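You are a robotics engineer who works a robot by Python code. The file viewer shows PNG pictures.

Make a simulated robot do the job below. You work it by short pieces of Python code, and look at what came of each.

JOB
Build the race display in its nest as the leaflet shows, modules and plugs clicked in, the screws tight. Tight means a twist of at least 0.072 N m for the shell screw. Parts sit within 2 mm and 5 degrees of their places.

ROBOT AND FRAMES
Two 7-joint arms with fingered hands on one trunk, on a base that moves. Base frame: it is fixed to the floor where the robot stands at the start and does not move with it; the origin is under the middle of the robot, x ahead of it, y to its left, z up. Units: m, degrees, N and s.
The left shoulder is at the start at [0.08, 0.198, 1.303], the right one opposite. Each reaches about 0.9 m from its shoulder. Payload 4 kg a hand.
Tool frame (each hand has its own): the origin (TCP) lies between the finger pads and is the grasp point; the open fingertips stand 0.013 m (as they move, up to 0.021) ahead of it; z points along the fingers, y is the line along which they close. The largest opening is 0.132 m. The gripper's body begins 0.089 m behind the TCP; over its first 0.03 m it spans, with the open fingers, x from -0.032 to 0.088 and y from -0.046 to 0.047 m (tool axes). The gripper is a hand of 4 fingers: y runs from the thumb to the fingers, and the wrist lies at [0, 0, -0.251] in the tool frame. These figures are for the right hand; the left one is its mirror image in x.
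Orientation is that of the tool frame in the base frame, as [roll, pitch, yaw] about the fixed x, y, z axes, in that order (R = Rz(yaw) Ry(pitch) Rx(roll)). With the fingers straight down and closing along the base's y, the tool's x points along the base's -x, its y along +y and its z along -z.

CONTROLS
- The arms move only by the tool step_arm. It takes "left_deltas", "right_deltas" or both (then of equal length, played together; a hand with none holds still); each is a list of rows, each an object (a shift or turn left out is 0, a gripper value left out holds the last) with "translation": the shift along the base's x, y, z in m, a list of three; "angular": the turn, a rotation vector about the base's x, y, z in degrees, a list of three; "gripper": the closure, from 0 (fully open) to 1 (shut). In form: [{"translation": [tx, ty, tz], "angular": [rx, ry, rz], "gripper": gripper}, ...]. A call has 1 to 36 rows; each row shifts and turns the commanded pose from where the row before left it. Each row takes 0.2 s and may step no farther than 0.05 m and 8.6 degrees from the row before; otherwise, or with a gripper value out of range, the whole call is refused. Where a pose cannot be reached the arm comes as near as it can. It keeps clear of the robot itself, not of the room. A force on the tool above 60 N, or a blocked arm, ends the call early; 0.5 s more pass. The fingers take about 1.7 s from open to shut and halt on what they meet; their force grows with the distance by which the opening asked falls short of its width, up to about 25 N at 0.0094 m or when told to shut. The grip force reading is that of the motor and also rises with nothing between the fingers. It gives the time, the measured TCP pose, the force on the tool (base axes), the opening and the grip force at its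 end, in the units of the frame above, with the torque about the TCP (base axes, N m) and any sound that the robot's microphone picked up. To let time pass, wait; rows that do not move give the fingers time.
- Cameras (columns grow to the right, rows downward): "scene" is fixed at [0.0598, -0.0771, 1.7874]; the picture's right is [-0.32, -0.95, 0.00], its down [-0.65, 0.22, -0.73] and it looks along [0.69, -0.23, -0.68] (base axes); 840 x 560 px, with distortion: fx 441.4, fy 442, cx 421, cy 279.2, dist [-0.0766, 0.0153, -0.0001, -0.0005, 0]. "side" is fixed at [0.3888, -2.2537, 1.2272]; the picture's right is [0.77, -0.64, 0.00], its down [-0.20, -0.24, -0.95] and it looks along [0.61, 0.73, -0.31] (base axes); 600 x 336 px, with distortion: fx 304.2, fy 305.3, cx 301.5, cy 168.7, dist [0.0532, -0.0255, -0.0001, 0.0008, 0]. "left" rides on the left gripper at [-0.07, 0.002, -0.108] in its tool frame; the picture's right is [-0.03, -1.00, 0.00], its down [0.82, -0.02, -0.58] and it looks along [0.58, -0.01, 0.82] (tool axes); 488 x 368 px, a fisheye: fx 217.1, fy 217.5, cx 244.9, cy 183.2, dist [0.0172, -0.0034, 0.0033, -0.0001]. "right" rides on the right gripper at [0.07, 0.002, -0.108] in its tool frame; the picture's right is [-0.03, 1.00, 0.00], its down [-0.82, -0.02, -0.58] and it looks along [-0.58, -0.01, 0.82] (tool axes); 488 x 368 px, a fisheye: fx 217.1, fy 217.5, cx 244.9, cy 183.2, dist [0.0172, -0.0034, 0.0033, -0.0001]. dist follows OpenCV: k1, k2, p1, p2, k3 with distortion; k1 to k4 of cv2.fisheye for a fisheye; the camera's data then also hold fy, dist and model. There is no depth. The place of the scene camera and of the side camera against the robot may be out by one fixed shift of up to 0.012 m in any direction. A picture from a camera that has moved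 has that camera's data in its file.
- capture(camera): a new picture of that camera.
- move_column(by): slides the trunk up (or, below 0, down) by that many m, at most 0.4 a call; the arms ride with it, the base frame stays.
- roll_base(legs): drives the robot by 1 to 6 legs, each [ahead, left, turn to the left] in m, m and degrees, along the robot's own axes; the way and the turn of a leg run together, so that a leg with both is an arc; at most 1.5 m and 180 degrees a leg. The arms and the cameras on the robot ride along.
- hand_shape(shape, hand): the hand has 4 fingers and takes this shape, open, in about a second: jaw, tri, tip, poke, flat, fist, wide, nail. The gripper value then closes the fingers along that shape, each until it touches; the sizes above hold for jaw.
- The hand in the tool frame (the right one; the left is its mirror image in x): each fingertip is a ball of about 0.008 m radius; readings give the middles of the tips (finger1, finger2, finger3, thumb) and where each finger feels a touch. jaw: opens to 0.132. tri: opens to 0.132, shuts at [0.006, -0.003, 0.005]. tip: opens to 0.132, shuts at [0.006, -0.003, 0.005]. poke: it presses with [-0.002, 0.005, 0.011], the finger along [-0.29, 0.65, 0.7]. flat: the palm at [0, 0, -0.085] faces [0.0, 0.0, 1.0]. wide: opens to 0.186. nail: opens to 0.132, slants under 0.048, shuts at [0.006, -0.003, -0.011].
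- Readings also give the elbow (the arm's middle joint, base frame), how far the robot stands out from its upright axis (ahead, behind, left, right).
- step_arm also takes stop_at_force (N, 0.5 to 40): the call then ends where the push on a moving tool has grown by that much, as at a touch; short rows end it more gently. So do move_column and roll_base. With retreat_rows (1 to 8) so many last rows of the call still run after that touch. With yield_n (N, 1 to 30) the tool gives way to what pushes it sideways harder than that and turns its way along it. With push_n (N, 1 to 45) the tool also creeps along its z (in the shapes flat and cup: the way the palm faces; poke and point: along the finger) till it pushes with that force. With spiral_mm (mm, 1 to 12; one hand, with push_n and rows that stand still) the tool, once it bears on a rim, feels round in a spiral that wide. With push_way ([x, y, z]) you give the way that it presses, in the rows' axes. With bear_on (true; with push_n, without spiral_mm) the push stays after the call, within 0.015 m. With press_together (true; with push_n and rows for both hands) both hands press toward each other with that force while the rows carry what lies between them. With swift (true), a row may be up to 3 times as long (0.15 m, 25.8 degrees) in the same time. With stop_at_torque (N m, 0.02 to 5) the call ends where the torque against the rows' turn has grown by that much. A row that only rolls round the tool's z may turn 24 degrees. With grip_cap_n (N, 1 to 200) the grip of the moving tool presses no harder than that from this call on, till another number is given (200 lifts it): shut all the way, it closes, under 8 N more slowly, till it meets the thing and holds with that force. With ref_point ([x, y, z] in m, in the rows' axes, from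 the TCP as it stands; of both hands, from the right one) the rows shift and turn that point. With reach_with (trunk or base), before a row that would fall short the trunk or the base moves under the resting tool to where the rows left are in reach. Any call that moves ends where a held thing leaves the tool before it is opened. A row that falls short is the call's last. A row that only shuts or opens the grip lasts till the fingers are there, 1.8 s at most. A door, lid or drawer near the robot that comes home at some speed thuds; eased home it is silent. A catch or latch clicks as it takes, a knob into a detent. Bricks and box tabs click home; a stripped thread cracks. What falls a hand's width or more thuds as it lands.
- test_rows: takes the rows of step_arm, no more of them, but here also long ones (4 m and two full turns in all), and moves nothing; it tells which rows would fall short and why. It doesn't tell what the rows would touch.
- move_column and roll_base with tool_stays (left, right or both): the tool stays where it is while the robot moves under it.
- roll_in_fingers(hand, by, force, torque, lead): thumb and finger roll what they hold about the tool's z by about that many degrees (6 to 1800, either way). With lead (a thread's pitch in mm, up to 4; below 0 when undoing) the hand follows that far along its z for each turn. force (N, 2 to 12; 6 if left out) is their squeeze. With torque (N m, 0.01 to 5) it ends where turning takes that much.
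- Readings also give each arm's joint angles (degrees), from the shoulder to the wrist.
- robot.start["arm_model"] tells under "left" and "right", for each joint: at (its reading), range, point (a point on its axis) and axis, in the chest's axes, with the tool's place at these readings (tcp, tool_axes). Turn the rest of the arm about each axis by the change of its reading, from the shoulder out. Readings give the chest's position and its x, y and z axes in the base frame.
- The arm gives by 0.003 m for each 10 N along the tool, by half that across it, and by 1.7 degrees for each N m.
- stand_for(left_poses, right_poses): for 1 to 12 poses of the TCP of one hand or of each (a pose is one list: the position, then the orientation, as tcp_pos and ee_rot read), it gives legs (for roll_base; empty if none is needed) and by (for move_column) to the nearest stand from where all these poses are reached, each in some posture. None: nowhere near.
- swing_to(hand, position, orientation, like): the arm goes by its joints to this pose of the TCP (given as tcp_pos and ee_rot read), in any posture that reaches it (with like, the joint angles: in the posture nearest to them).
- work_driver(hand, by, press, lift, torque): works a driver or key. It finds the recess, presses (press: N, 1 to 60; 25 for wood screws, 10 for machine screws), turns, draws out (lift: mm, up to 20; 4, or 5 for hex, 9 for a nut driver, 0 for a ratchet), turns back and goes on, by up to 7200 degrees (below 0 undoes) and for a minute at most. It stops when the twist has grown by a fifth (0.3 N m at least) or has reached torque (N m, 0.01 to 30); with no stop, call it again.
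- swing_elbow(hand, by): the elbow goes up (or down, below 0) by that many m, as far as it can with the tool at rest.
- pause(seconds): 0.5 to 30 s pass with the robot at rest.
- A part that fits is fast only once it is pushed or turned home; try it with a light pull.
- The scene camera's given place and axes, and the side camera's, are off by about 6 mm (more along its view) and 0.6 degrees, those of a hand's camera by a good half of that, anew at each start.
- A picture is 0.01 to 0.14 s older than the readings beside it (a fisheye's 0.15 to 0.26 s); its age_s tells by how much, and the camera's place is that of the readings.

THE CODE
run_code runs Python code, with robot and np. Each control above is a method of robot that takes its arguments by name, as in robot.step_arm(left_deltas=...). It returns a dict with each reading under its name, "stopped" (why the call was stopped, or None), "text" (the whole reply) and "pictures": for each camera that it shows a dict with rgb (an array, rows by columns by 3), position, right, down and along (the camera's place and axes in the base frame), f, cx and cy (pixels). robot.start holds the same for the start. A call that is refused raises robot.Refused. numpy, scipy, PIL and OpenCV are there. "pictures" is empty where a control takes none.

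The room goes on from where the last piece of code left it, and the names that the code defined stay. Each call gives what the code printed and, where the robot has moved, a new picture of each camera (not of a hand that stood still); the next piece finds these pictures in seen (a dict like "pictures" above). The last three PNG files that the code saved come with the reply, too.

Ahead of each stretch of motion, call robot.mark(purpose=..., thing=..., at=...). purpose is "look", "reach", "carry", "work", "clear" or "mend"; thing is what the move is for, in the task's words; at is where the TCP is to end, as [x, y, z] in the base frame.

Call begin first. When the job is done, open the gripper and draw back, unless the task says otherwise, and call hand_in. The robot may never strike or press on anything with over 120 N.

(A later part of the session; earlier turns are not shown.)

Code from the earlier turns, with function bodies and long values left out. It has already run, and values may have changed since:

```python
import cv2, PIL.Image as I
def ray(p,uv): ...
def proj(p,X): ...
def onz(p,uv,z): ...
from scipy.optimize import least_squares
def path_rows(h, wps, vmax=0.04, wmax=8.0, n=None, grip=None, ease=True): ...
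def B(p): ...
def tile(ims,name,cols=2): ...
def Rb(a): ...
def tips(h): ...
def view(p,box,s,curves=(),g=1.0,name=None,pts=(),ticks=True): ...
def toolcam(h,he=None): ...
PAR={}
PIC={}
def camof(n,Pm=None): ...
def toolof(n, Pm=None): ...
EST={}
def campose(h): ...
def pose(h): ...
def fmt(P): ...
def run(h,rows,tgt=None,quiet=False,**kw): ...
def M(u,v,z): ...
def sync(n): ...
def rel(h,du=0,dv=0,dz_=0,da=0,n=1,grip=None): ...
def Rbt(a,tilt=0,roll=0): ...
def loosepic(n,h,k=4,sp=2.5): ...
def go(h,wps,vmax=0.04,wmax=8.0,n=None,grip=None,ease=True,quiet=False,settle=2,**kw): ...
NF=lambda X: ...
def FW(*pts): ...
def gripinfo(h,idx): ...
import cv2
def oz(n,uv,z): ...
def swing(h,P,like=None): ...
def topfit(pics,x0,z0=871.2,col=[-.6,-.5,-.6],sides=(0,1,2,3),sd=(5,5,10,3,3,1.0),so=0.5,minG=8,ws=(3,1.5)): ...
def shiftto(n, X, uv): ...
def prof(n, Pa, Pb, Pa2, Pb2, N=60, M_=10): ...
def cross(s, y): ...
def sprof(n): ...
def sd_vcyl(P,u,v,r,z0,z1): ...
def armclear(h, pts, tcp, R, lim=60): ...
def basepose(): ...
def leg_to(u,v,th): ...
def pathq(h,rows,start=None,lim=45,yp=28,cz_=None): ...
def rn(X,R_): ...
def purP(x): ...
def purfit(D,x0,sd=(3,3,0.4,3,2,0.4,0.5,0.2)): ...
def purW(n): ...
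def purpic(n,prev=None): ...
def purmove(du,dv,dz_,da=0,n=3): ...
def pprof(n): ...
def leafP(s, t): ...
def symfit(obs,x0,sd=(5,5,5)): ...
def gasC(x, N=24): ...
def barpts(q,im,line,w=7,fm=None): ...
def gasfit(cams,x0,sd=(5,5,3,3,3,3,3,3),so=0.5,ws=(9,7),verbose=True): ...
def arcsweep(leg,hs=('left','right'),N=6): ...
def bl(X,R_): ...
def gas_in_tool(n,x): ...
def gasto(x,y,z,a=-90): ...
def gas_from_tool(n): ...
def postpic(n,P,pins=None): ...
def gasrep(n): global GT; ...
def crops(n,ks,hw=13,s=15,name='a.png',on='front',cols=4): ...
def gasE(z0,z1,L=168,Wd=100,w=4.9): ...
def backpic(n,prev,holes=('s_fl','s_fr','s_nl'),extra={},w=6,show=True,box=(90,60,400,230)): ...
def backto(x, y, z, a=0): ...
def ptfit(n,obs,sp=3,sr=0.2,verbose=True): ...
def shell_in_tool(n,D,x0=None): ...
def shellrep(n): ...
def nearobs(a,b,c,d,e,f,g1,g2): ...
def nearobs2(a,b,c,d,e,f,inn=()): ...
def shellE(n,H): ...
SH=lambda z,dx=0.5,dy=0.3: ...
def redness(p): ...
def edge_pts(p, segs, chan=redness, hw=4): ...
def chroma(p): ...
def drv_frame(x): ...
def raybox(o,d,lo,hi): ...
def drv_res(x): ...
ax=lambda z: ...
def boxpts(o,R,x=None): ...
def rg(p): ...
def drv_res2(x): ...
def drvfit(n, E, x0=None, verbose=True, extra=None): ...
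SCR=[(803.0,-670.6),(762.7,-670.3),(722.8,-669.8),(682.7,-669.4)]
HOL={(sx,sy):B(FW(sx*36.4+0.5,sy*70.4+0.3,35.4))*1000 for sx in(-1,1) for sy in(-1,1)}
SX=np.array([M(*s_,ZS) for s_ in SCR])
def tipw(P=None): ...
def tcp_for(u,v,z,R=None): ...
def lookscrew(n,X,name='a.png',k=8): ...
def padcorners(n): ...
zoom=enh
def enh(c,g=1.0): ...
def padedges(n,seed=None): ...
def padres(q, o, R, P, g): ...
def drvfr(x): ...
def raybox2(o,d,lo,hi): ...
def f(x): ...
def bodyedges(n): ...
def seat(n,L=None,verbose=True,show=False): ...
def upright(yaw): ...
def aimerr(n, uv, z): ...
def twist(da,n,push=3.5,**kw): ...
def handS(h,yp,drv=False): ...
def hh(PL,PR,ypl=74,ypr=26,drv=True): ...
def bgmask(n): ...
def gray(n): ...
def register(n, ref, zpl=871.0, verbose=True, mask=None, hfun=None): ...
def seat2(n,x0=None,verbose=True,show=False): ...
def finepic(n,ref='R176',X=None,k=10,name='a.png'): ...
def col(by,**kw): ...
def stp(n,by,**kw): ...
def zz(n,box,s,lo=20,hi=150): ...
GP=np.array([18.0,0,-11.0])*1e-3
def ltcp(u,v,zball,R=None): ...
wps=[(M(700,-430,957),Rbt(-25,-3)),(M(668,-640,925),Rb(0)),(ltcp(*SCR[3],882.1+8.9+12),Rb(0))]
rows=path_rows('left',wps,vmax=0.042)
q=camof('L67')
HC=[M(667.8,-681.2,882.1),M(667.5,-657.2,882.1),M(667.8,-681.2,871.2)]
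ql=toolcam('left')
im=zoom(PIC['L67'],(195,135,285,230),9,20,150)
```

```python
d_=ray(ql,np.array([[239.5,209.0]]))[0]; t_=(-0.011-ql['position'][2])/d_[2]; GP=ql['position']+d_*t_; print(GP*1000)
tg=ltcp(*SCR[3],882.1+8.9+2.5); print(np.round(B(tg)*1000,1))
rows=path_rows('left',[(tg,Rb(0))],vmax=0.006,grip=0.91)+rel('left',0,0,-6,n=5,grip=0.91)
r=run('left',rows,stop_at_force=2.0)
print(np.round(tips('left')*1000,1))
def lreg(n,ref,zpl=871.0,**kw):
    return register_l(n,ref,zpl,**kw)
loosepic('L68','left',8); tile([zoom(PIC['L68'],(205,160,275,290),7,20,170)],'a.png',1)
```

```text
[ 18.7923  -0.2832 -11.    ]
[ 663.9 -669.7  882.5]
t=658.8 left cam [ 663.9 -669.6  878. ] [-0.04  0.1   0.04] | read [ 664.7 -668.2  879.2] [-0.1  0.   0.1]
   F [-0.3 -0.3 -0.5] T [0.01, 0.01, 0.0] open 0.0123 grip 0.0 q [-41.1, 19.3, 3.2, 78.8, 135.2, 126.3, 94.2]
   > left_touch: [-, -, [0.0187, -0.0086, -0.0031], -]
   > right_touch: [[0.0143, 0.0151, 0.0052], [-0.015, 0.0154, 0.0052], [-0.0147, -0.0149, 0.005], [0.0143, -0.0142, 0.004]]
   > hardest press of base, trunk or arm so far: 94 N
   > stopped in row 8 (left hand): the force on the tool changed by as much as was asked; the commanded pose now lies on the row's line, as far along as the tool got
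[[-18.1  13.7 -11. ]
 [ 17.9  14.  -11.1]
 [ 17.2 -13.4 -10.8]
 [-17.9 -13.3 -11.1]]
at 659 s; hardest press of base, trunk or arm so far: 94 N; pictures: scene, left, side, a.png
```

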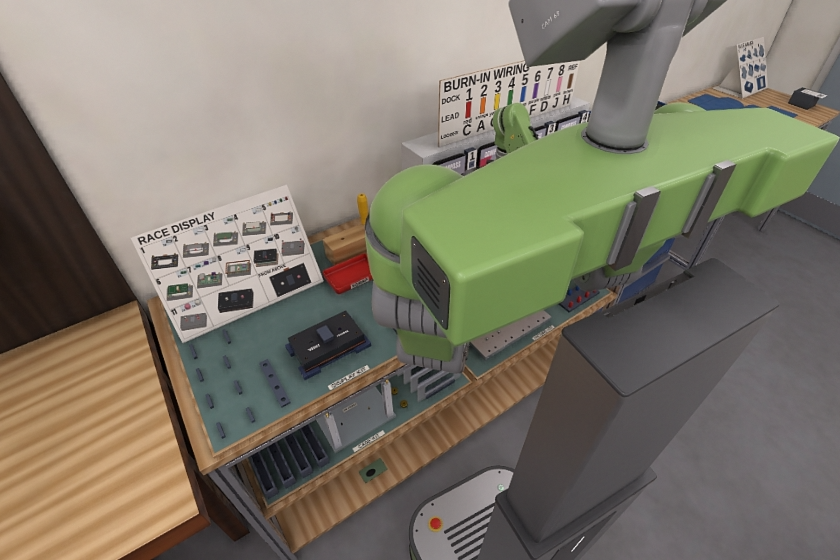

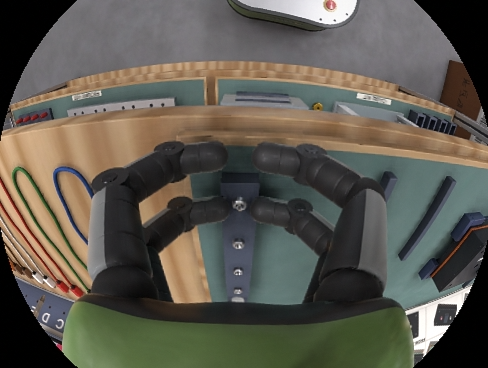

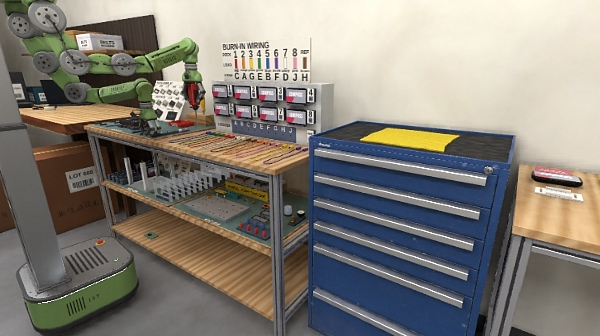

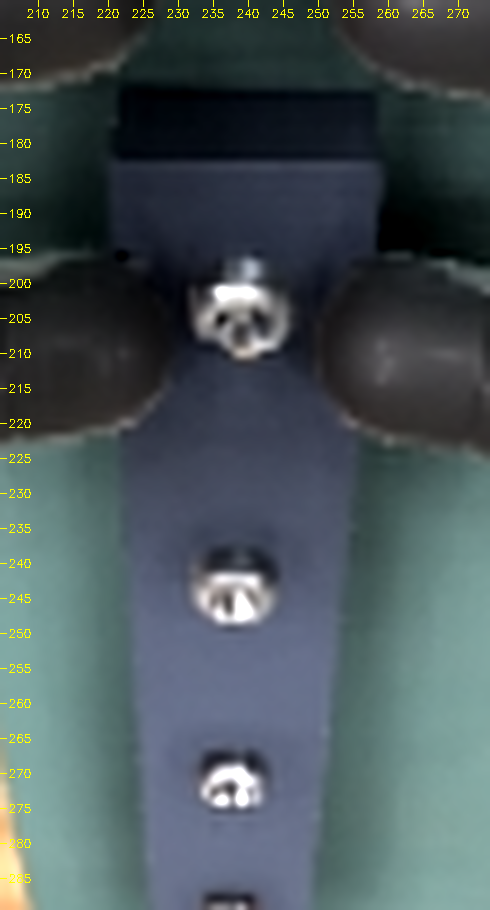

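```python
ptfit('L68',[(SX[3],(239.0,206.0)),(SX[2],(238.1,244.9)),(SX[1],(237.7,272.0)),(HC[0],(220.3,182.2)),(HC[1],(259.3,182.8)),(HC[2],(221.3,172.0))])
p,R=pose('left'); print(fmt((p,R)),'screw in tool',np.round(R.T@(SX[3]-p)*1000,1),'GP',np.round(GP*1000,1))
for n,uv in (('L68',(239.0,206.0)),):
    for zt in (-7.5,-7,-6.5,-6): d_=ray(ql,np.array([uv]))[0]; print(zt,np.round((ql['position']+d_*(zt*1e-3-ql['position'][2])/d_[2])*1000,1))
```

```text
L68 [-1.44  0.07  1.66  0.03 -0.07 -0.02] res [-0.  -0.6  0.1  0.1 -0.1  0.1 -0.4 -0.   0.1 -0.1  0.4  0.5]
[ 662.7 -669.2  879.7] [-0.06  0.03  0.05] screw in tool [20.   0.2 -6.3] GP [ 18.8  -0.3 -11. ]
-7.5 [19.4  0.1 -7.5]
-7 [19.9  0.1 -7. ]
-6.5 [20.3  0.1 -6.5]
-6 [20.8  0.2 -6. ]
at 659 s; hardest press of base, trunk or arm so far: 94 N; pictures: none, as the robot has not moved
```

```python
robot.mark(purpose='reach',thing='screw nearest the robot',at=pose('left')[0].tolist())
r=run('left',rel('left',0.8,0.2,0,n=1,grip=0.91)+rel('left',n=1,grip=0.91),push_n=1.5,quiet=True)
r=run('left',[dict(translation=[0,0,0],angular=[0,0,0],gripper=1.0)]+rel('left',n=2,grip=1.0),push_n=2,grip_cap_n=5)
print(np.round(tips('left')*1000,1)); gripinfo('left',range(4))
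loosepic('L69','left',8); tile([zoom(PIC['L69'],(210,175,270,255),11,20,170)],'a.png',1)
```

```text
t=661.2 left cam [ 665.8 -669.1  878.1] [ 0.05 -0.04  0.02] | read [ 666.4 -668.7  878.2] [-0.1 -0.1 -0. ]
   F [0.6 0.  1.5] T [0.01, -0.01, 0.0] open 0.0013 grip 5.0 q [-41.0, 19.6, 3.2, 78.6, 135.3, 126.3, 94.2]
   > left_mean force: [0.0, 0.49, 1.99]
   > left_touch: [-, [0.0182, 0.004, -0.0057], [0.0179, -0.0052, -0.0064], -]
   > right_mean force: [0.47, 0.11, -3.33]
   > right_touch: [[0.0156, 0.0148, 0.0041], [-0.0149, 0.0145, 0.0046], [-0.0156, -0.0142, 0.0055], [0.0154, -0.0143, 0.0043]]
   > hardest press of base, trunk or arm so far: 94 N
[[-17.9   6.1 -12.4]
 [ 17.7   9.9 -10.9]
 [ 18.3 -10.1 -11.2]
 [-17.7  -6.8 -11.7]]
  tip [ 17.7   9.9 -10.9] touch [18.2  4.  -5.7] vec in bench [ 0.5  5.9 -5.2]
  tip [ 18.3 -10.1 -11.2] touch [17.9 -5.2 -6.4] vec in bench [-0.4 -4.9 -4.8]
at 661 s; hardest press of base, trunk or arm so far: 94 N; pictures: scene, left, side, a.png
```

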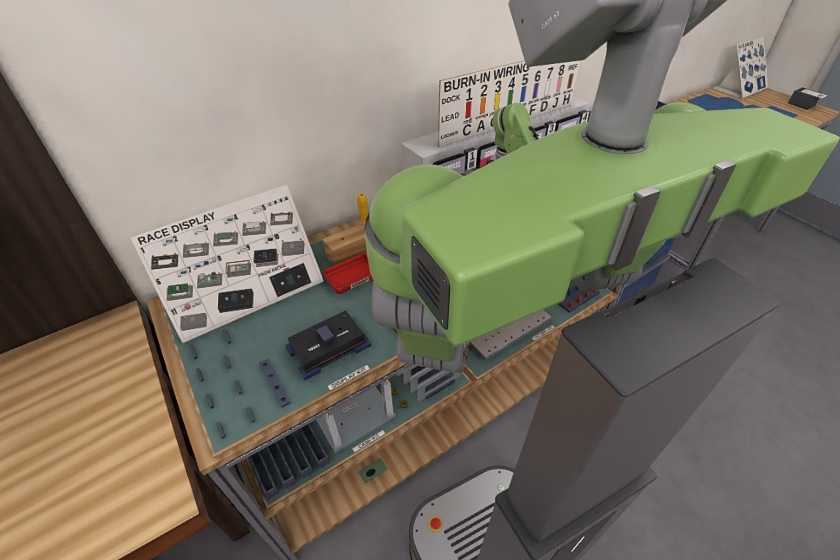

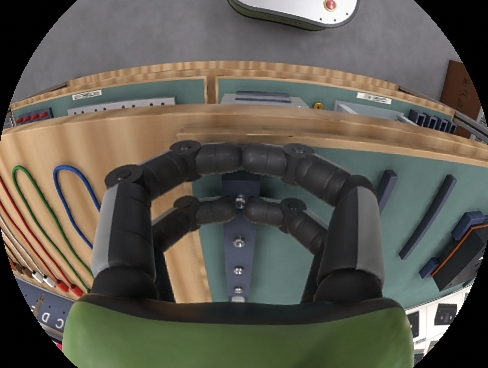

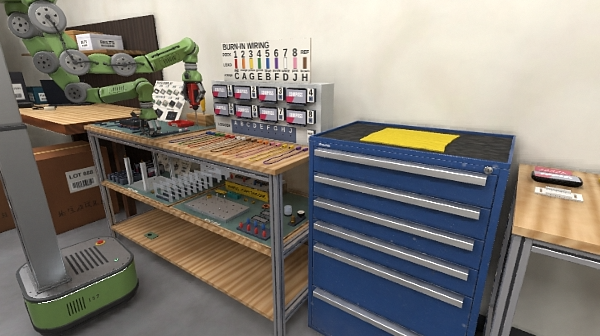

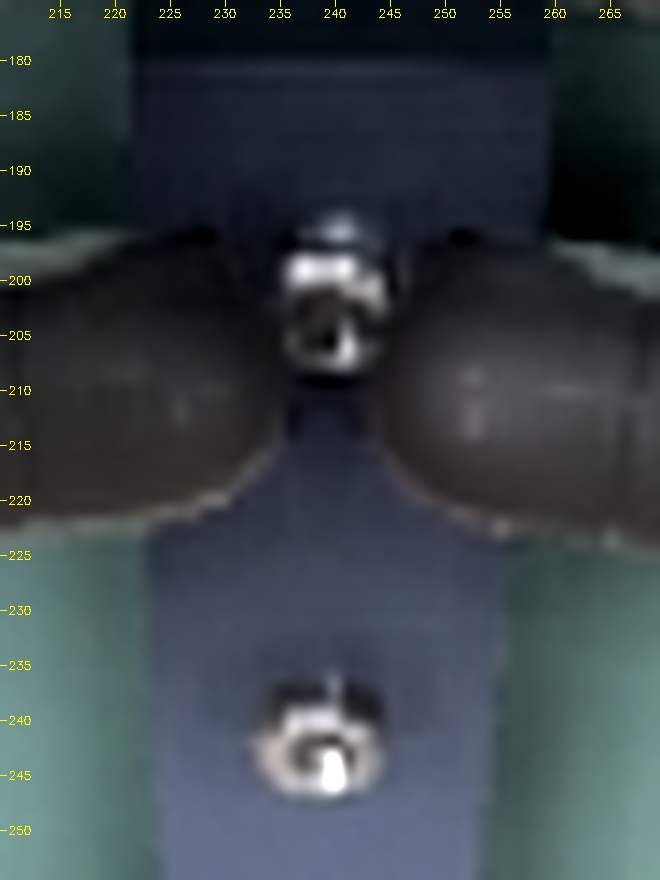

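```python
robot.mark(purpose='carry',thing='first screw',at=(pose('left')[0]+[0,0,0.02]).tolist())
r=run('left',rel('left',0,0,6,n=2)+rel('left',n=5))
print(np.round(tips('left')*1000,1)); gripinfo('left',range(4))
loosepic('L70','left',8); tile([zoom(PIC[n],(215,180,265,225),14,20,170) for n in ('L69','L70')],'a.png',2)
```

```text
t=663.3 left cam [ 664.7 -668.6  884.4] [0.02 0.07 0.02] | read [ 664.7 -669.2  883.1] [-0.2  0.  -0. ]
   F [-0.5  0.5 -0.4] T [0.0, 0.0, 0.0] open 0.0013 grip 4.7 q [-41.0, 19.3, 3.9, 79.2, 134.2, 127.9, 93.1]
   > left_mean force: [0.21, -0.19, 0.1]
   > left_touch: [-, [0.0174, 0.0041, -0.0041], [0.0182, -0.0035, -0.0039], -]
   > right_mean force: [0.07, -0.07, -3.17]
   > right_touch: [[0.0146, 0.0154, 0.0051], [-0.0152, 0.0148, 0.0051], [-0.0152, -0.0141, 0.0048], [0.0153, -0.014, 0.0041]]
   > hardest press of base, trunk or arm so far: 94 N
[[-18.    5.7 -12.2]
 [ 17.7   9.9 -10.9]
 [ 18.3 -10.1 -11.2]
 [-17.7  -6.8 -11.7]]
  tip [ 17.7   9.9 -10.9] touch [17.4  4.1 -4.1] vec in bench [-0.3  5.8 -6.8]
  tip [ 18.3 -10.1 -11.2] touch [18.2 -3.5 -3.9] vec in bench [-0.1 -6.6 -7.3]
at 663 s; hardest press of base, trunk or arm so far: 94 N; pictures: scene, left, side, a.png
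```

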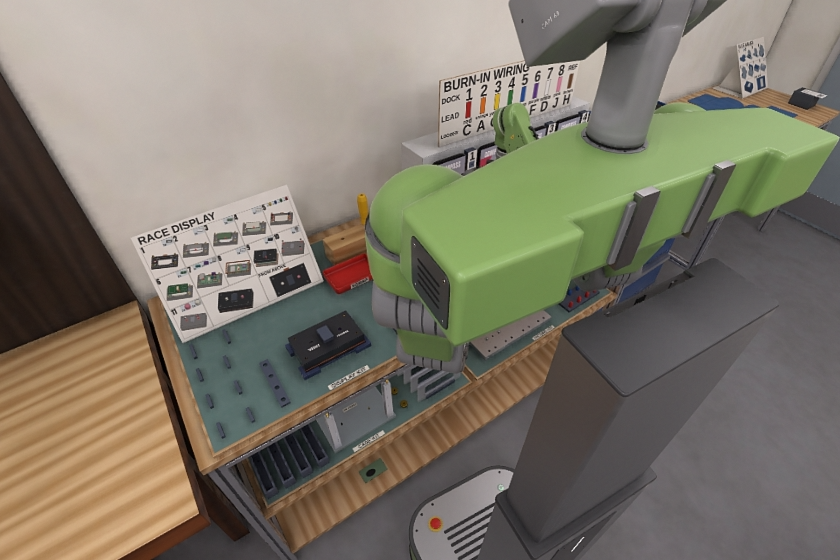

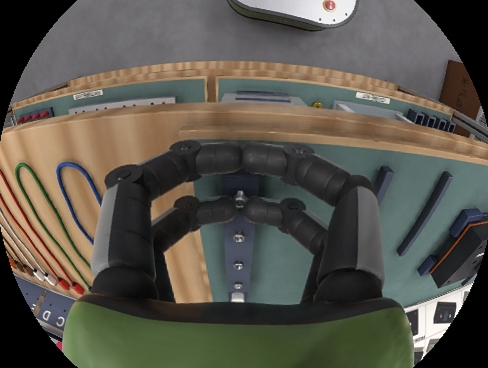

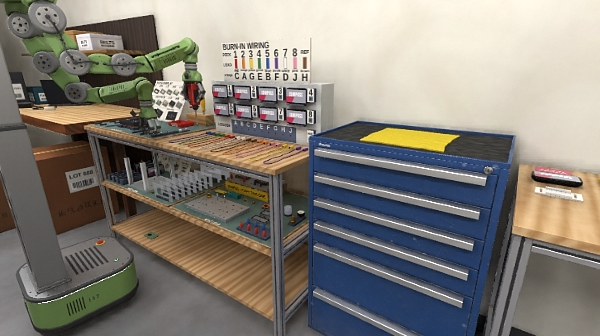

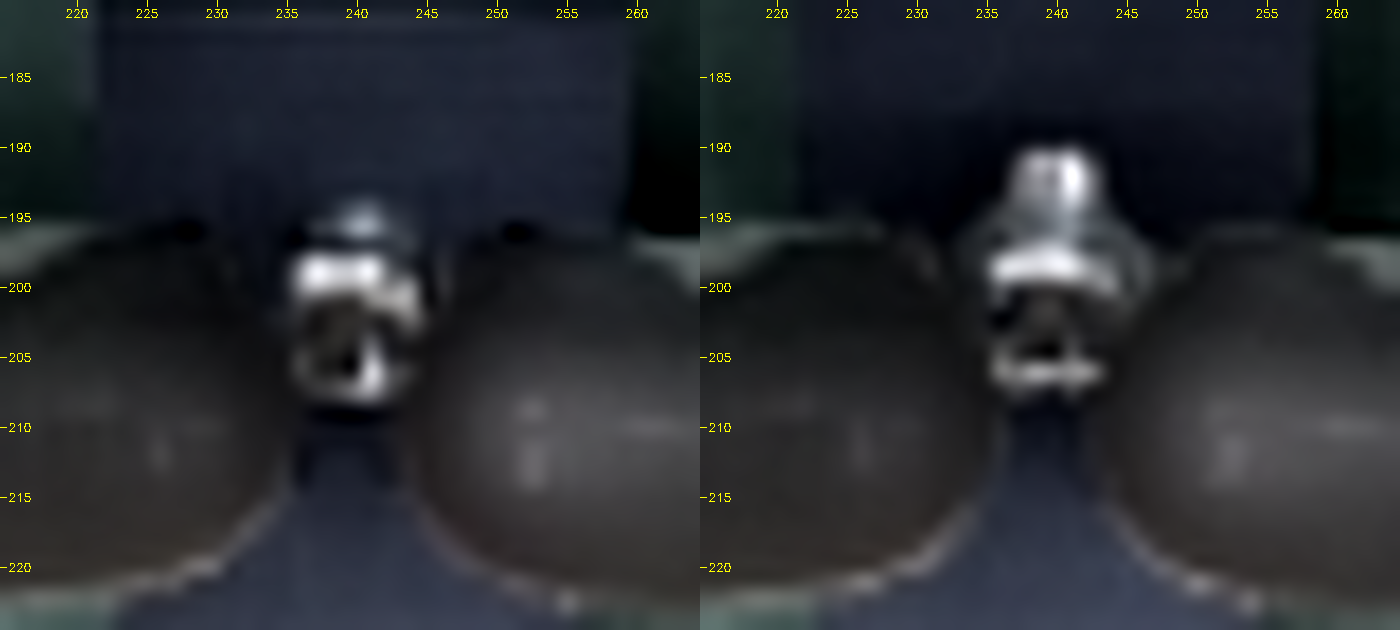

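```python
r=run('left',rel('left',0,0,16,n=2)+rel('left',n=2))
gripinfo('left',range(4))
loosepic('L71','left',10); tile([zoom(PIC[n],(220,168,260,215),15,20,170) for n in ('L70','L71')],'a.png',2)
```

```text
t=664.6 left cam [ 665.4 -667.4  899.4] [0.01 0.09 0.13] | read [ 667.1 -669.3  899. ] [-0.2  0.   0.1]
   F [ 0.4  0.2 -0.7] T [0.02, -0.01, 0.02] open 0.0013 grip 4.8 q [-41.0, 18.9, 5.6, 80.3, 131.5, 132.2, 90.4]
   > left_mean force: [-0.16, 0.07, -0.03]
   > left_touch: [-, [0.018, 0.0034, -0.0045], [0.0174, -0.0036, -0.0044], -]
   > right_mean force: [-0.18, 0.09, -3.32]
   > right_touch: [[0.016, 0.0149, 0.0049], [-0.0149, 0.015, 0.0052], [-0.0149, -0.0141, 0.0053], [0.015, -0.0136, 0.0043]]
   > hardest press of base, trunk or arm so far: 94 N
  tip [ 17.7   9.9 -10.9] touch [18.   3.4 -4.5] vec in bench [ 0.3  6.5 -6.4]
  tip [ 18.3 -10.1 -11.2] touch [17.4 -3.6 -4.4] vec in bench [-0.9 -6.5 -6.8]
at 665 s; hardest press of base, trunk or arm so far: 94 N; pictures: scene, left, side, a.png
```

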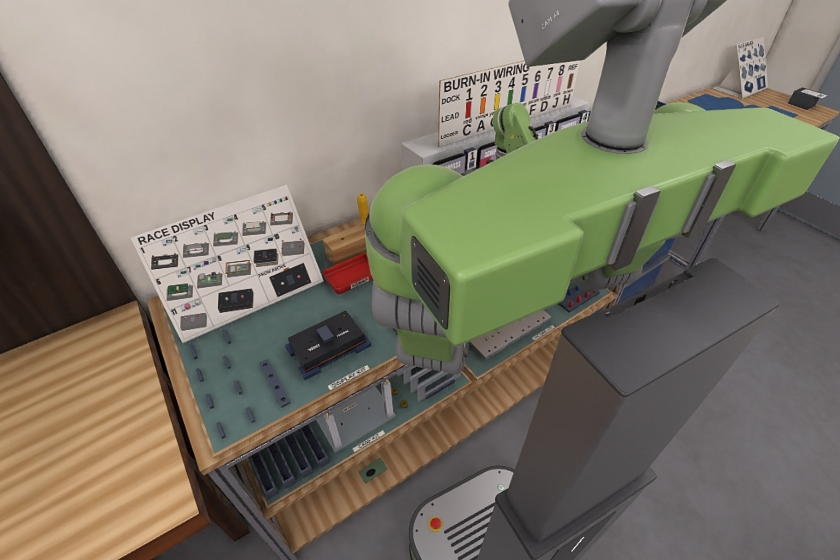

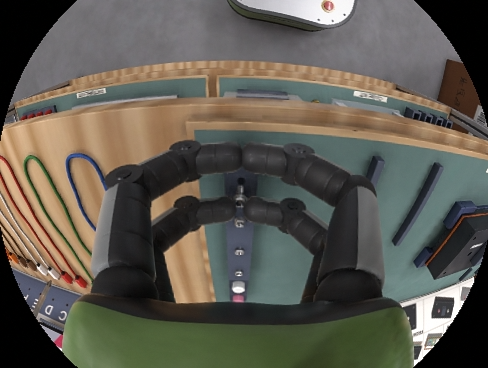

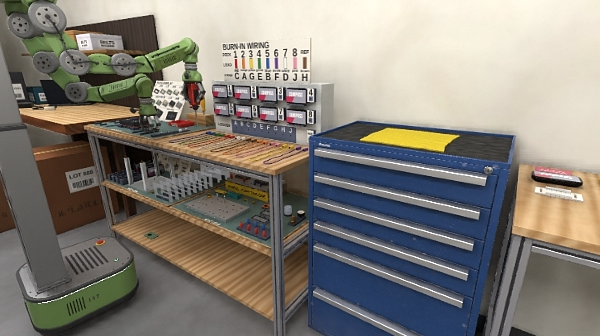

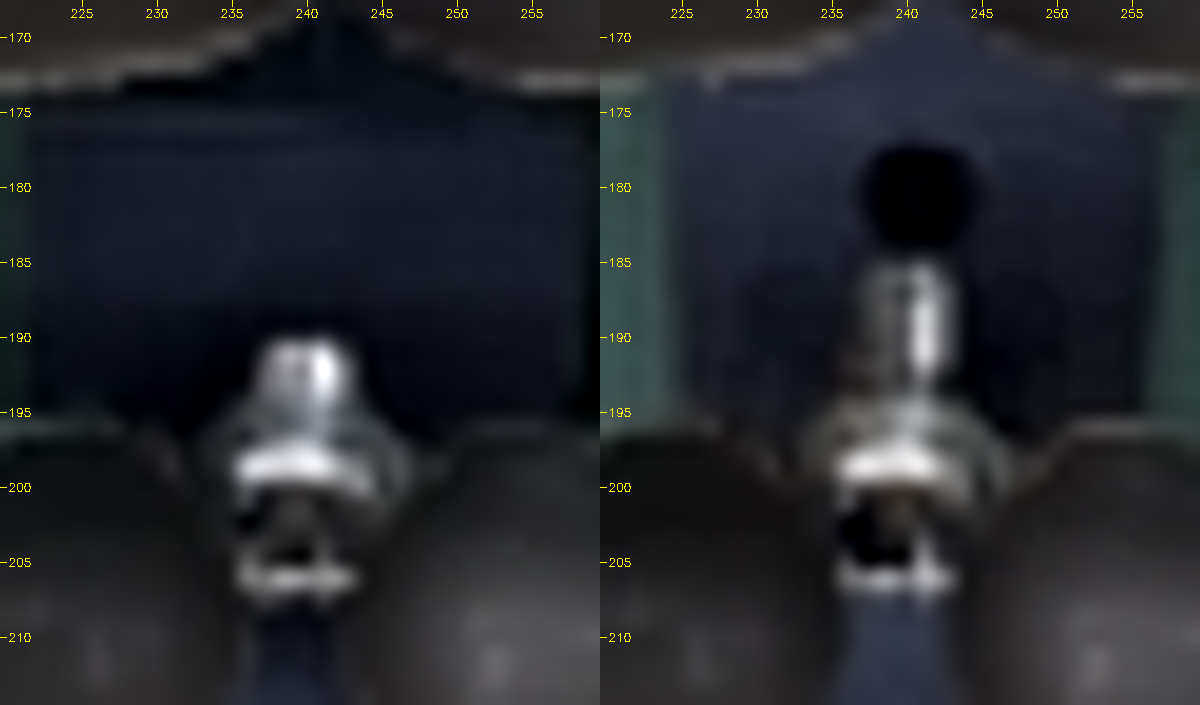

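```python
def onz_t(uv,zt,q=None):
    q=q or ql; d_=ray(q,np.array([uv],float))[0]; return (q['position']+d_*(zt*1e-3-q['position'][2])/d_[2])*1000
def onx_t(uv,xt,q=None):
    q=q or ql; d_=ray(q,np.array([uv],float))[0]; return (q['position']+d_*(xt*1e-3-q['position'][0])/d_[0])*1000
print('seated',onz_t((239.5,203.3),-6.9),'held',onx_t((239.5,202.2),17.7),'tip rim',onx_t((239.9,184.7),15.9))
ptfit('L71',[(M(*SCR[3],882.1),(240.6,180.7)),(SX[2],(239.0,224.0)),(SX[1],(238.5,253.2))],verbose=True)
p,R=toolof('L71'); print(fmt((p,R)),'hole in tool',np.round(R.T@(M(*SCR[3],882.1)-p)*1000,1))
HOLW={k:FW(k[0]*36.4+0.5,k[1]*70.4+0.3,35.4)[0] for k in HOL}
q=camof('L66'); ims=[]
for k,X in HOLW.items():
    uv=proj(q,X)[0]; x,y=uv.astype(int); ims.append(view(q,(x-12,y-12,x+12,y+12),14,[X[None]],g=0.6))
tile(ims+[zoom(PIC['L71'],(225,215,255,260),8,20,170)],'a.png',5)
```

```text
seated [17.7107 -0.1604 -6.9   ] held [17.7    -0.1313 -5.8541] tip rim [15.9     0.0715 10.4166]
L71 [ 0.7  -1.99 -0.14 -0.02  0.    0.  ] res [-0.2 -0.   0.2  0.1 -0.1 -0.1]
[ 665.5 -669.6  899.2] [0.02 0.09 0.11] hole in tool [17.2 -0.1 17.1]
at 665 s; hardest press of base, trunk or arm so far: 94 N; pictures: a.png
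```

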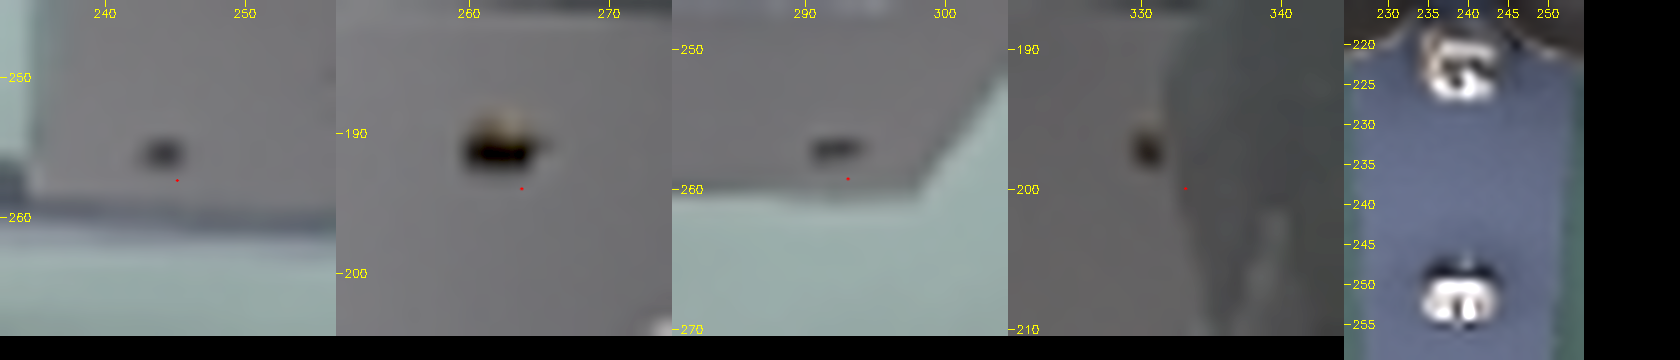

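```python
STIP=np.array([16.8,0.05,9.2])*1e-3
def stcp(k,h,R=None,tip=None):
    R=Rb(0) if R is None else R; return HOLW[k]+np.array([0,0,h*1e-3])-R@(STIP if tip is None else tip)
EST['left']=campose('left'); p,R=pose('left'); k=(1,1)
tg=stcp(k,5)
wps=[(p+M(8,20,25),None),(M(745,-450,955),None),(tg+M(-4,-25,22),None),(tg,Rb(0))]
rows=path_rows('left',wps,vmax=0.038); print(len(rows)); pathq('left',rows,yp=10)
robot.mark(purpose='carry',thing='first screw to the far left hole of the back shell',at=tg.tolist())
r=go('left',wps,vmax=0.038)
loosepic('L72','left',10); q=camof('L72'); print(np.round(proj(q,np.array(list(HOLW.values()))),1))
tile([zoom(PIC['L72'],(220,168,260,215),15,20,170),view(q,(130,10,400,290),3,[np.array(list(HOLW.values()))],g=0.6)],'a.png',2)
```

```text
14
   0 [670, -656, 913] [-39, 17, 8, 82, 128, 137, 85] 0.0
   3 [705, -559, 938] [-27, -5, 43, 70, 127, 139, 71] 0.0
   6 [742, -457, 954] [-12, -13, 56, 65, 127, 139, 56] 0.0
   9 [770, -352, 954] [4, -13, 58, 62, 128, 137, 42] 0.0
   12 [795, -249, 943] [17, -5, 54, 55, 132, 131, 32] 0.0
   13 [797, -235, 931] [19, -4, 52, 54, 134, 128, 33] 0.0
arm {} hand {'mat': (21.8, 0, 0), 'back': (1.1, 13, 0), 'post': (5.1, 13, 0), 'board': (20.8, 13, 0), 'walls': (17.9, 13, 0), 'teal': (33.0, 10, 0), 'purple': (32.5, 10, 0), 'pin': (22.4, 13, 0), 'conn': (29.8, 11, 0), 'silver': (10.9, 13, 0), 'guide': (25.6, 13, 0), 'stack': (26.1, 13, 0), 'lip': (25.2, 13, 0), 'floor': (36.6, 13, 0)}
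t=669.1 left cam [ 798.7 -235.4  930.6] [-0.03  0.01  0.  ] | read [ 799.3 -235.1  931.8] [-0.1  0.  -0. ] | aim [ 797.3 -235.3  931.2] [-0.  0. -0.]
   F [-0.3 -1.   0.7] T [0.01, 0.0, 0.0] open 0.0011 grip 4.6 q [19.0, 9.6, 21.2, 79.2, 124.7, 141.9, 23.5]
   > left_mean force: [0.18, 0.24, -0.17]
   > left_touch: [-, [0.0176, 0.0045, -0.0046], [0.0179, -0.004, -0.0036], -]
   > right_mean force: [-0.2, -0.03, -3.33]
   > right_touch: [[0.0151, 0.0152, 0.005], [-0.0158, 0.0146, 0.0051], [-0.0153, -0.0135, 0.0044], [0.015, -0.0132, 0.0037]]
   > hardest press of base, trunk or arm so far: 94 N
[[ 50.5  93.8]
 [243.5  72.1]
 [ 76.5 176.6]
 [240.3 181.5]]
at 669 s; hardest press of base, trunk or arm so far: 94 N; pictures: scene, left, side, a.png
```

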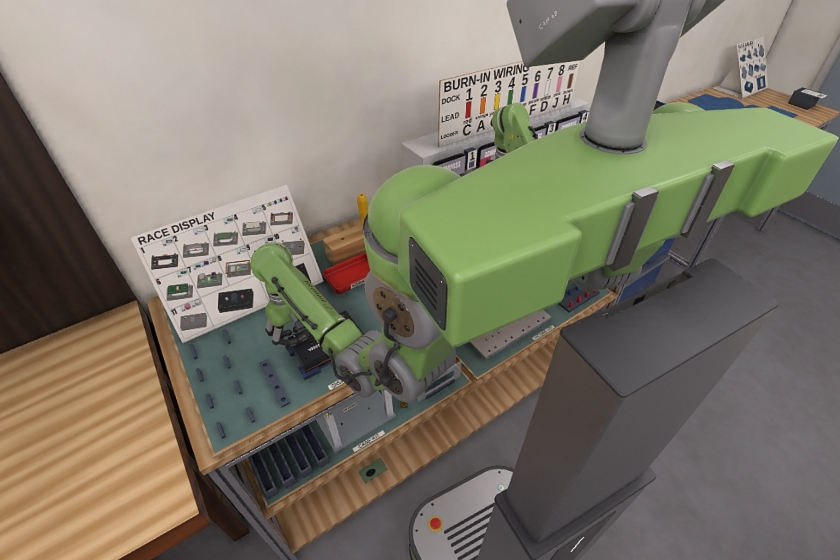

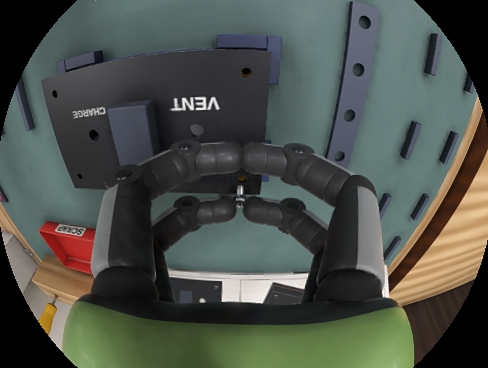

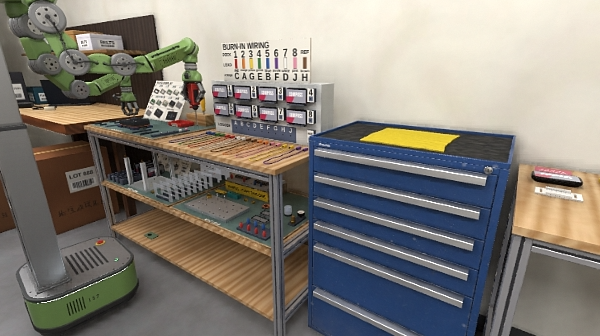

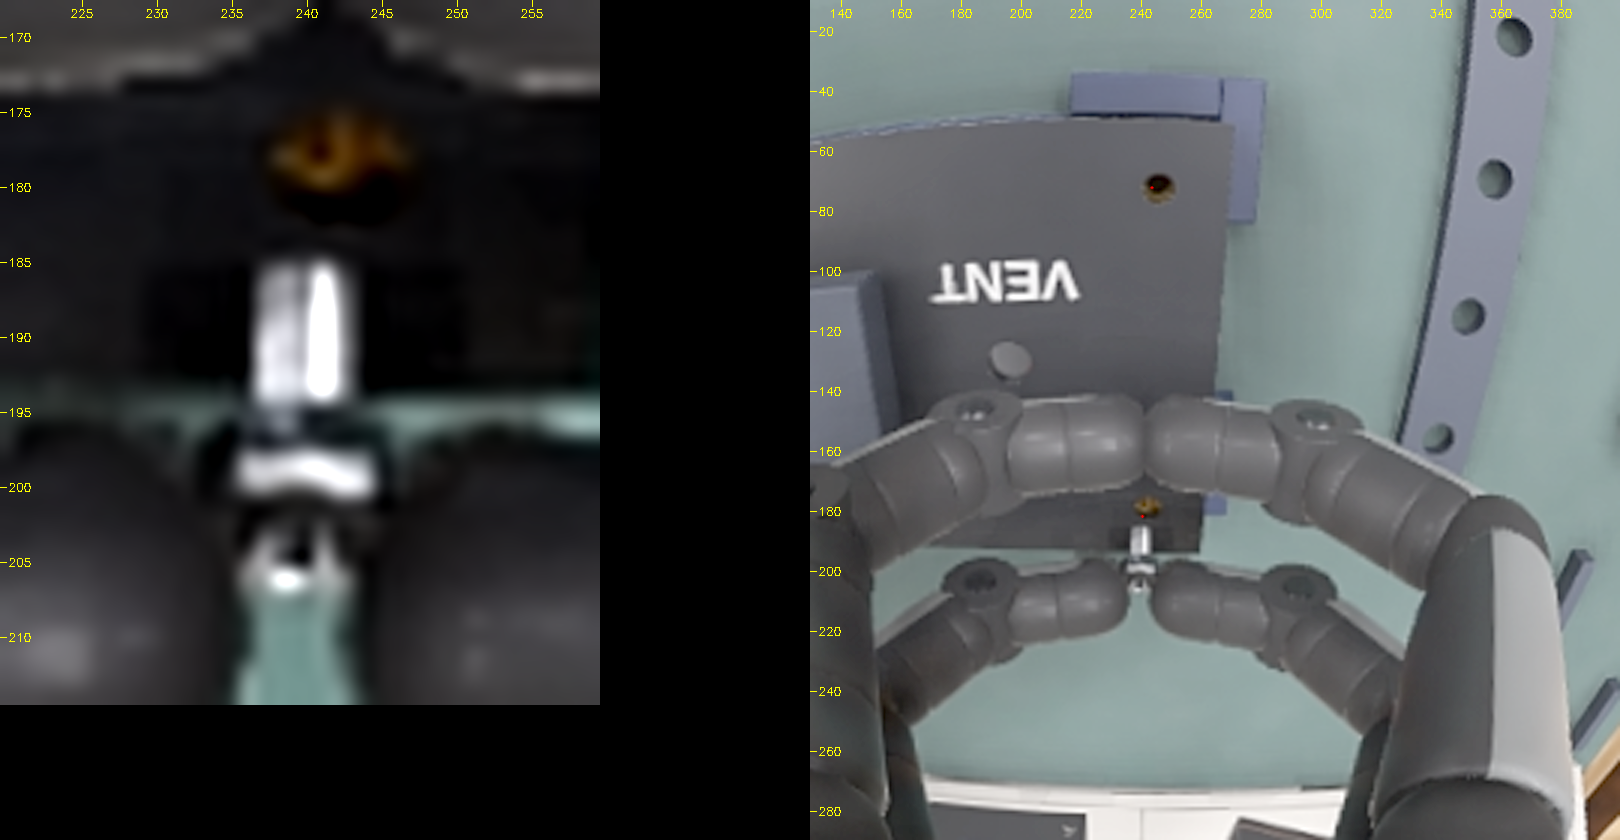

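```python
q=camof('L72'); ims=[]
CORN={k:FW(k[0]*49.8+0.5,k[1]*83.8+0.3,35.4)[0] for k in HOL}
for D in (HOLW,CORN):
    for k,X in D.items():
        uv=proj(q,X)[0]; x,y=uv.astype(int); ims.append(zoom(PIC['L72'],(x-12,y-13,x+13,y+12),16,5,110))
tile(ims,'a.png',4); print(list(HOLW.keys()))
```

```text
[(-1, -1), (-1, 1), (1, -1), (1, 1)]
at 669 s; hardest press of base, trunk or arm so far: 94 N; pictures: a.png
```

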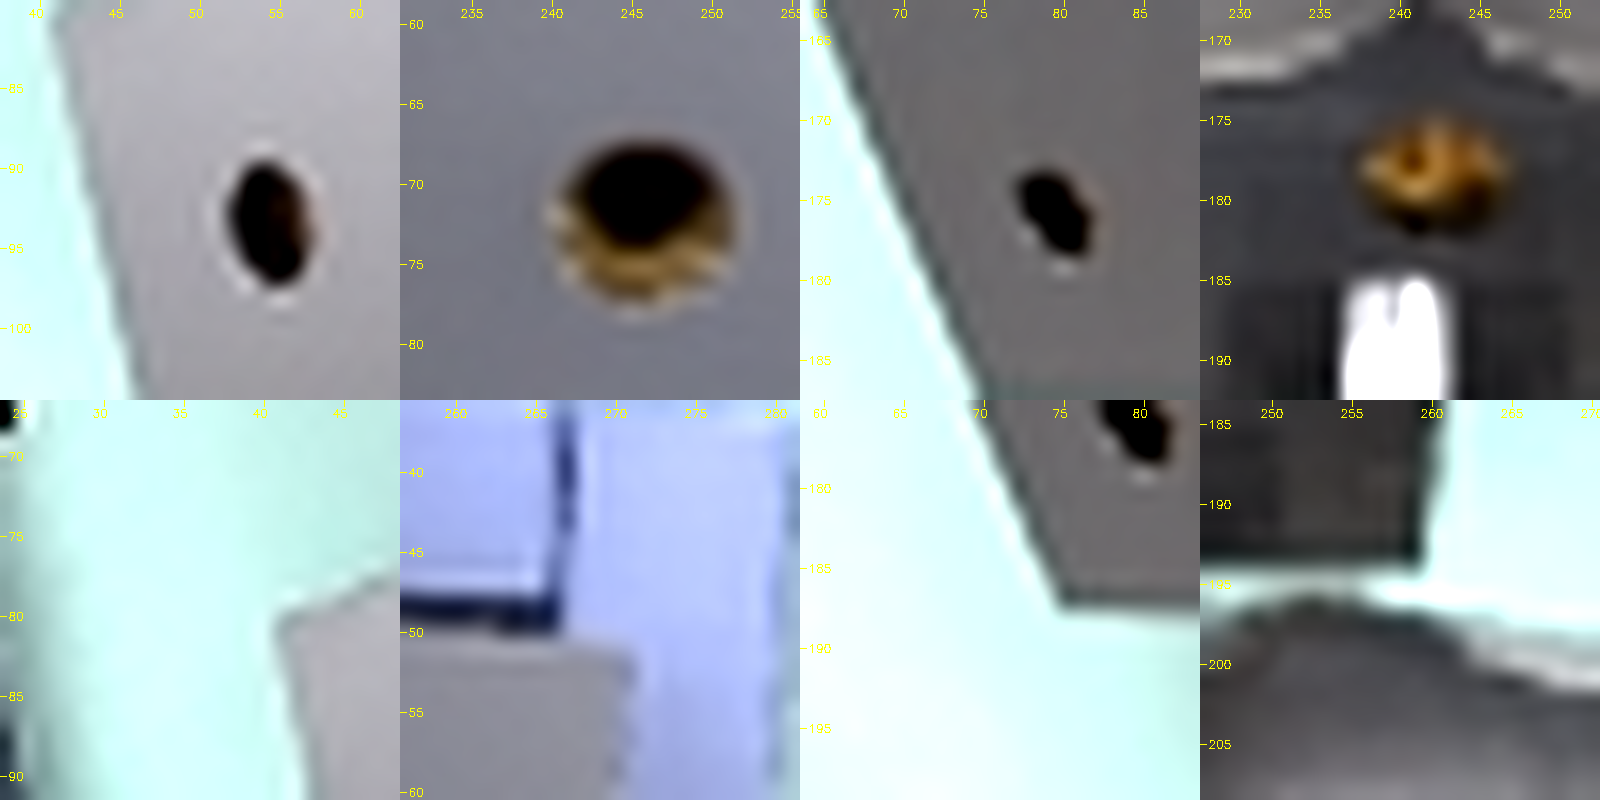

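```python
obs=[(HOLW[(-1,-1)],(54.4,93.5)),(HOLW[(-1,1)],(245.7,72.4)),(HOLW[(1,-1)],(79.5,175.9)),(HOLW[(1,1)],(242.3,178.6)),
     (CORN[(-1,-1)],(40.3,80.0)),(CORN[(-1,1)],(271.2,51.2)),(CORN[(1,-1)],(74.4,188.0)),(CORN[(1,1)],(259.7,194.2))]
ptfit('L72',obs); p,R=pose('left'); print(fmt((p,R)))
print('hole in tool',np.round(R.T@(HOLW[(1,1)]-p)*1000,2),'screw tip',STIP*1000)
print('hole dia',np.linalg.norm(oz('L72',(240.0,72.4),917)-oz('L72',(251.5,72.4),917)),'bore',np.linalg.norm(oz('L72',(241.5,70.5),912)-oz('L72',(249.8,70.5),912)))
```

```text
L72 [-0.05 -2.46  4.07  0.48  0.13 -0.06] res [-0.1  0.   0.1  0.2  0.1 -0.3  0.   0.5 -0.1 -0.  -0.3 -0.4  0.3 -0.4  0.1  0.2]
[ 797.9 -237.   934.6] [-0.1   0.01  0.5 ]
hole in tool [16.15 -1.48 17.64] screw tip [16.8   0.05  9.2 ]
hole dia 6.500769185258004 bore 4.801041553663105
at 669 s; hardest press of base, trunk or arm so far: 94 N; pictures: none, as the robot has not moved
```

```python
def lmask(n):
    m=np.zeros((368,488),np.uint8); cv2.circle(m,(245,183),228,1,-1); m[138:,92:395]=0; m[262:]=0; m[:4]=0; return m
def shellreg(n,ref,verbose=True):
    # fit picture n to picture ref by the shell's top (z of the plate) and the mat around it
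    from scipy.ndimage import map_coordinates
    qr=camof(ref); hp=lambda g:g-cv2.GaussianBlur(g,(0,0),4); g0=hp(np.log(gray(ref)+20)); g1=hp(np.log(gray(n)+20))
    gy,gx=np.gradient(g0); ys,xs=np.where((lmask(ref)>0)&(np.hypot(gx,gy)>0.02)); uv=np.c_[xs,ys].astype(float)
    Xs=onz(qr,uv,0.917); N=NF(Xs); top=(np.abs(N[:,0])<53)&(np.abs(N[:,1])<87); hb=(np.abs(N[:,0])<32)&(np.abs(N[:,1])<32)
    Xm=onz(qr,uv,0.875); Bm=B(Xm)*1000; mat=~top&(Bm[:,0]>640)&(Bm[:,0]<1000)&(Bm[:,1]>-720)&(Bm[:,1]<100)&~((np.abs(N[:,0])<62)&(np.abs(N[:,1])<96))
    k=(top&~hb)|mat; X=np.where(top[:,None],Xs,Xm)[k]; v0=g0[ys[k],xs[k]]; w=np.where(top,1.0,0.4)[k]
    p1=proj(camof(n),X); ii=np.clip(np.round(p1).astype(int),0,[487,367]); k=cv2.erode(lmask(n),np.ones((7,7),np.uint8))[ii[:,1],ii[:,0]]>0; X=X[k]; v0=v0[k]; w=w[k]
    ks=[f'pic.{n}.{i}' for i in range(6)]; x0=np.array([PAR[f'pic.{ref}.{i}'] for i in range(6)])
    def f(x):
        Pm=dict(PAR); Pm.update(zip(ks,x)); p=proj(camof(n,Pm),X)
        return np.r_[w*(map_coordinates(g1,[p[:,1],p[:,0]],order=1,mode='nearest')-v0)/0.2,(x[:3]-x0[:3])/2,(x[3:]-x0[3:])/0.15]
    s=least_squares(f,x0,loss='soft_l1',x_scale=[1,1,1,.2,.2,.2]); PAR.update(zip(ks,s.x)); sync(n)
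    if verbose: print(n,'n',len(X),np.round(s.x,2),'rms',np.round(s.fun[:-6].std()*0.2,3),'tcp',fmt(toolof(n)))
def holelook(n,ref,k,name='a.png'):
    loosepic(n,'left',8); shellreg(n,ref); p,R=pose('left'); h_=R.T@(HOLW[k]-p); print('hole in tool',np.round(h_*1000,2),'minus tip',np.round((h_-STIP)*1000,2))
    q=camof(n); ring=HOLW[k]+np.array([[np.cos(a)*.00325,np.sin(a)*.00325,0] for a in np.linspace(0,6.28,20)])
    tile([zoom(PIC[n],(222,170,258,214),17,10,150),view(q,(222,170,258,214),17,[ring,(p+R@STIP)[None]],g=0.6)],name,2); return h_-STIP
p,R=pose('left'); d=B(HOLW[(1,1)]-(p+R@STIP))*1000; print(d)
r=run('left',rel('left',d[0],d[1],d[2]+1.8,n=2)+rel('left',n=2))
e=holelook('L73','L72',(1,1))
```

```text
[-0.6466  1.6102 -8.4278]
t=670.5 left cam [ 795.6 -234.4  924.5] [-0.06  0.05  0.04] | read [ 796.  -233.5  924.5] [-0.2  0.  -0. ]
   F [-0.1 -0.4  0. ] T [-0.01, 0.01, 0.01] open 0.0011 grip 5.1 q [19.2, 9.5, 20.2, 79.5, 126.0, 140.1, 24.6]
   > left_mean force: [-0.03, 0.07, 0.01]
   > left_touch: [-, [0.0183, 0.0042, -0.0032], [0.0182, -0.0038, -0.0041], -]
   > right_mean force: [0.07, -0.21, -3.43]
   > right_touch: [[0.0151, 0.0149, 0.0048], [-0.015, 0.0152, 0.0048], [-0.0155, -0.0132, 0.0054], [0.0147, -0.0141, 0.0037]]
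   > hardest press of base, trunk or arm so far: 94 N
L73 n 14785 [ 0.16 -2.27  1.79  0.72  0.04 -0.15] rms 0.024 tcp [ 795.4 -235.4  926.6] [-0.21 -0.11  0.74]
hole in tool [18.68 -0.03  9.63] minus tip [ 1.88 -0.08  0.43]
at 671 s; hardest press of base, trunk or arm so far: 94 N; pictures: scene, left, side, a.png
```

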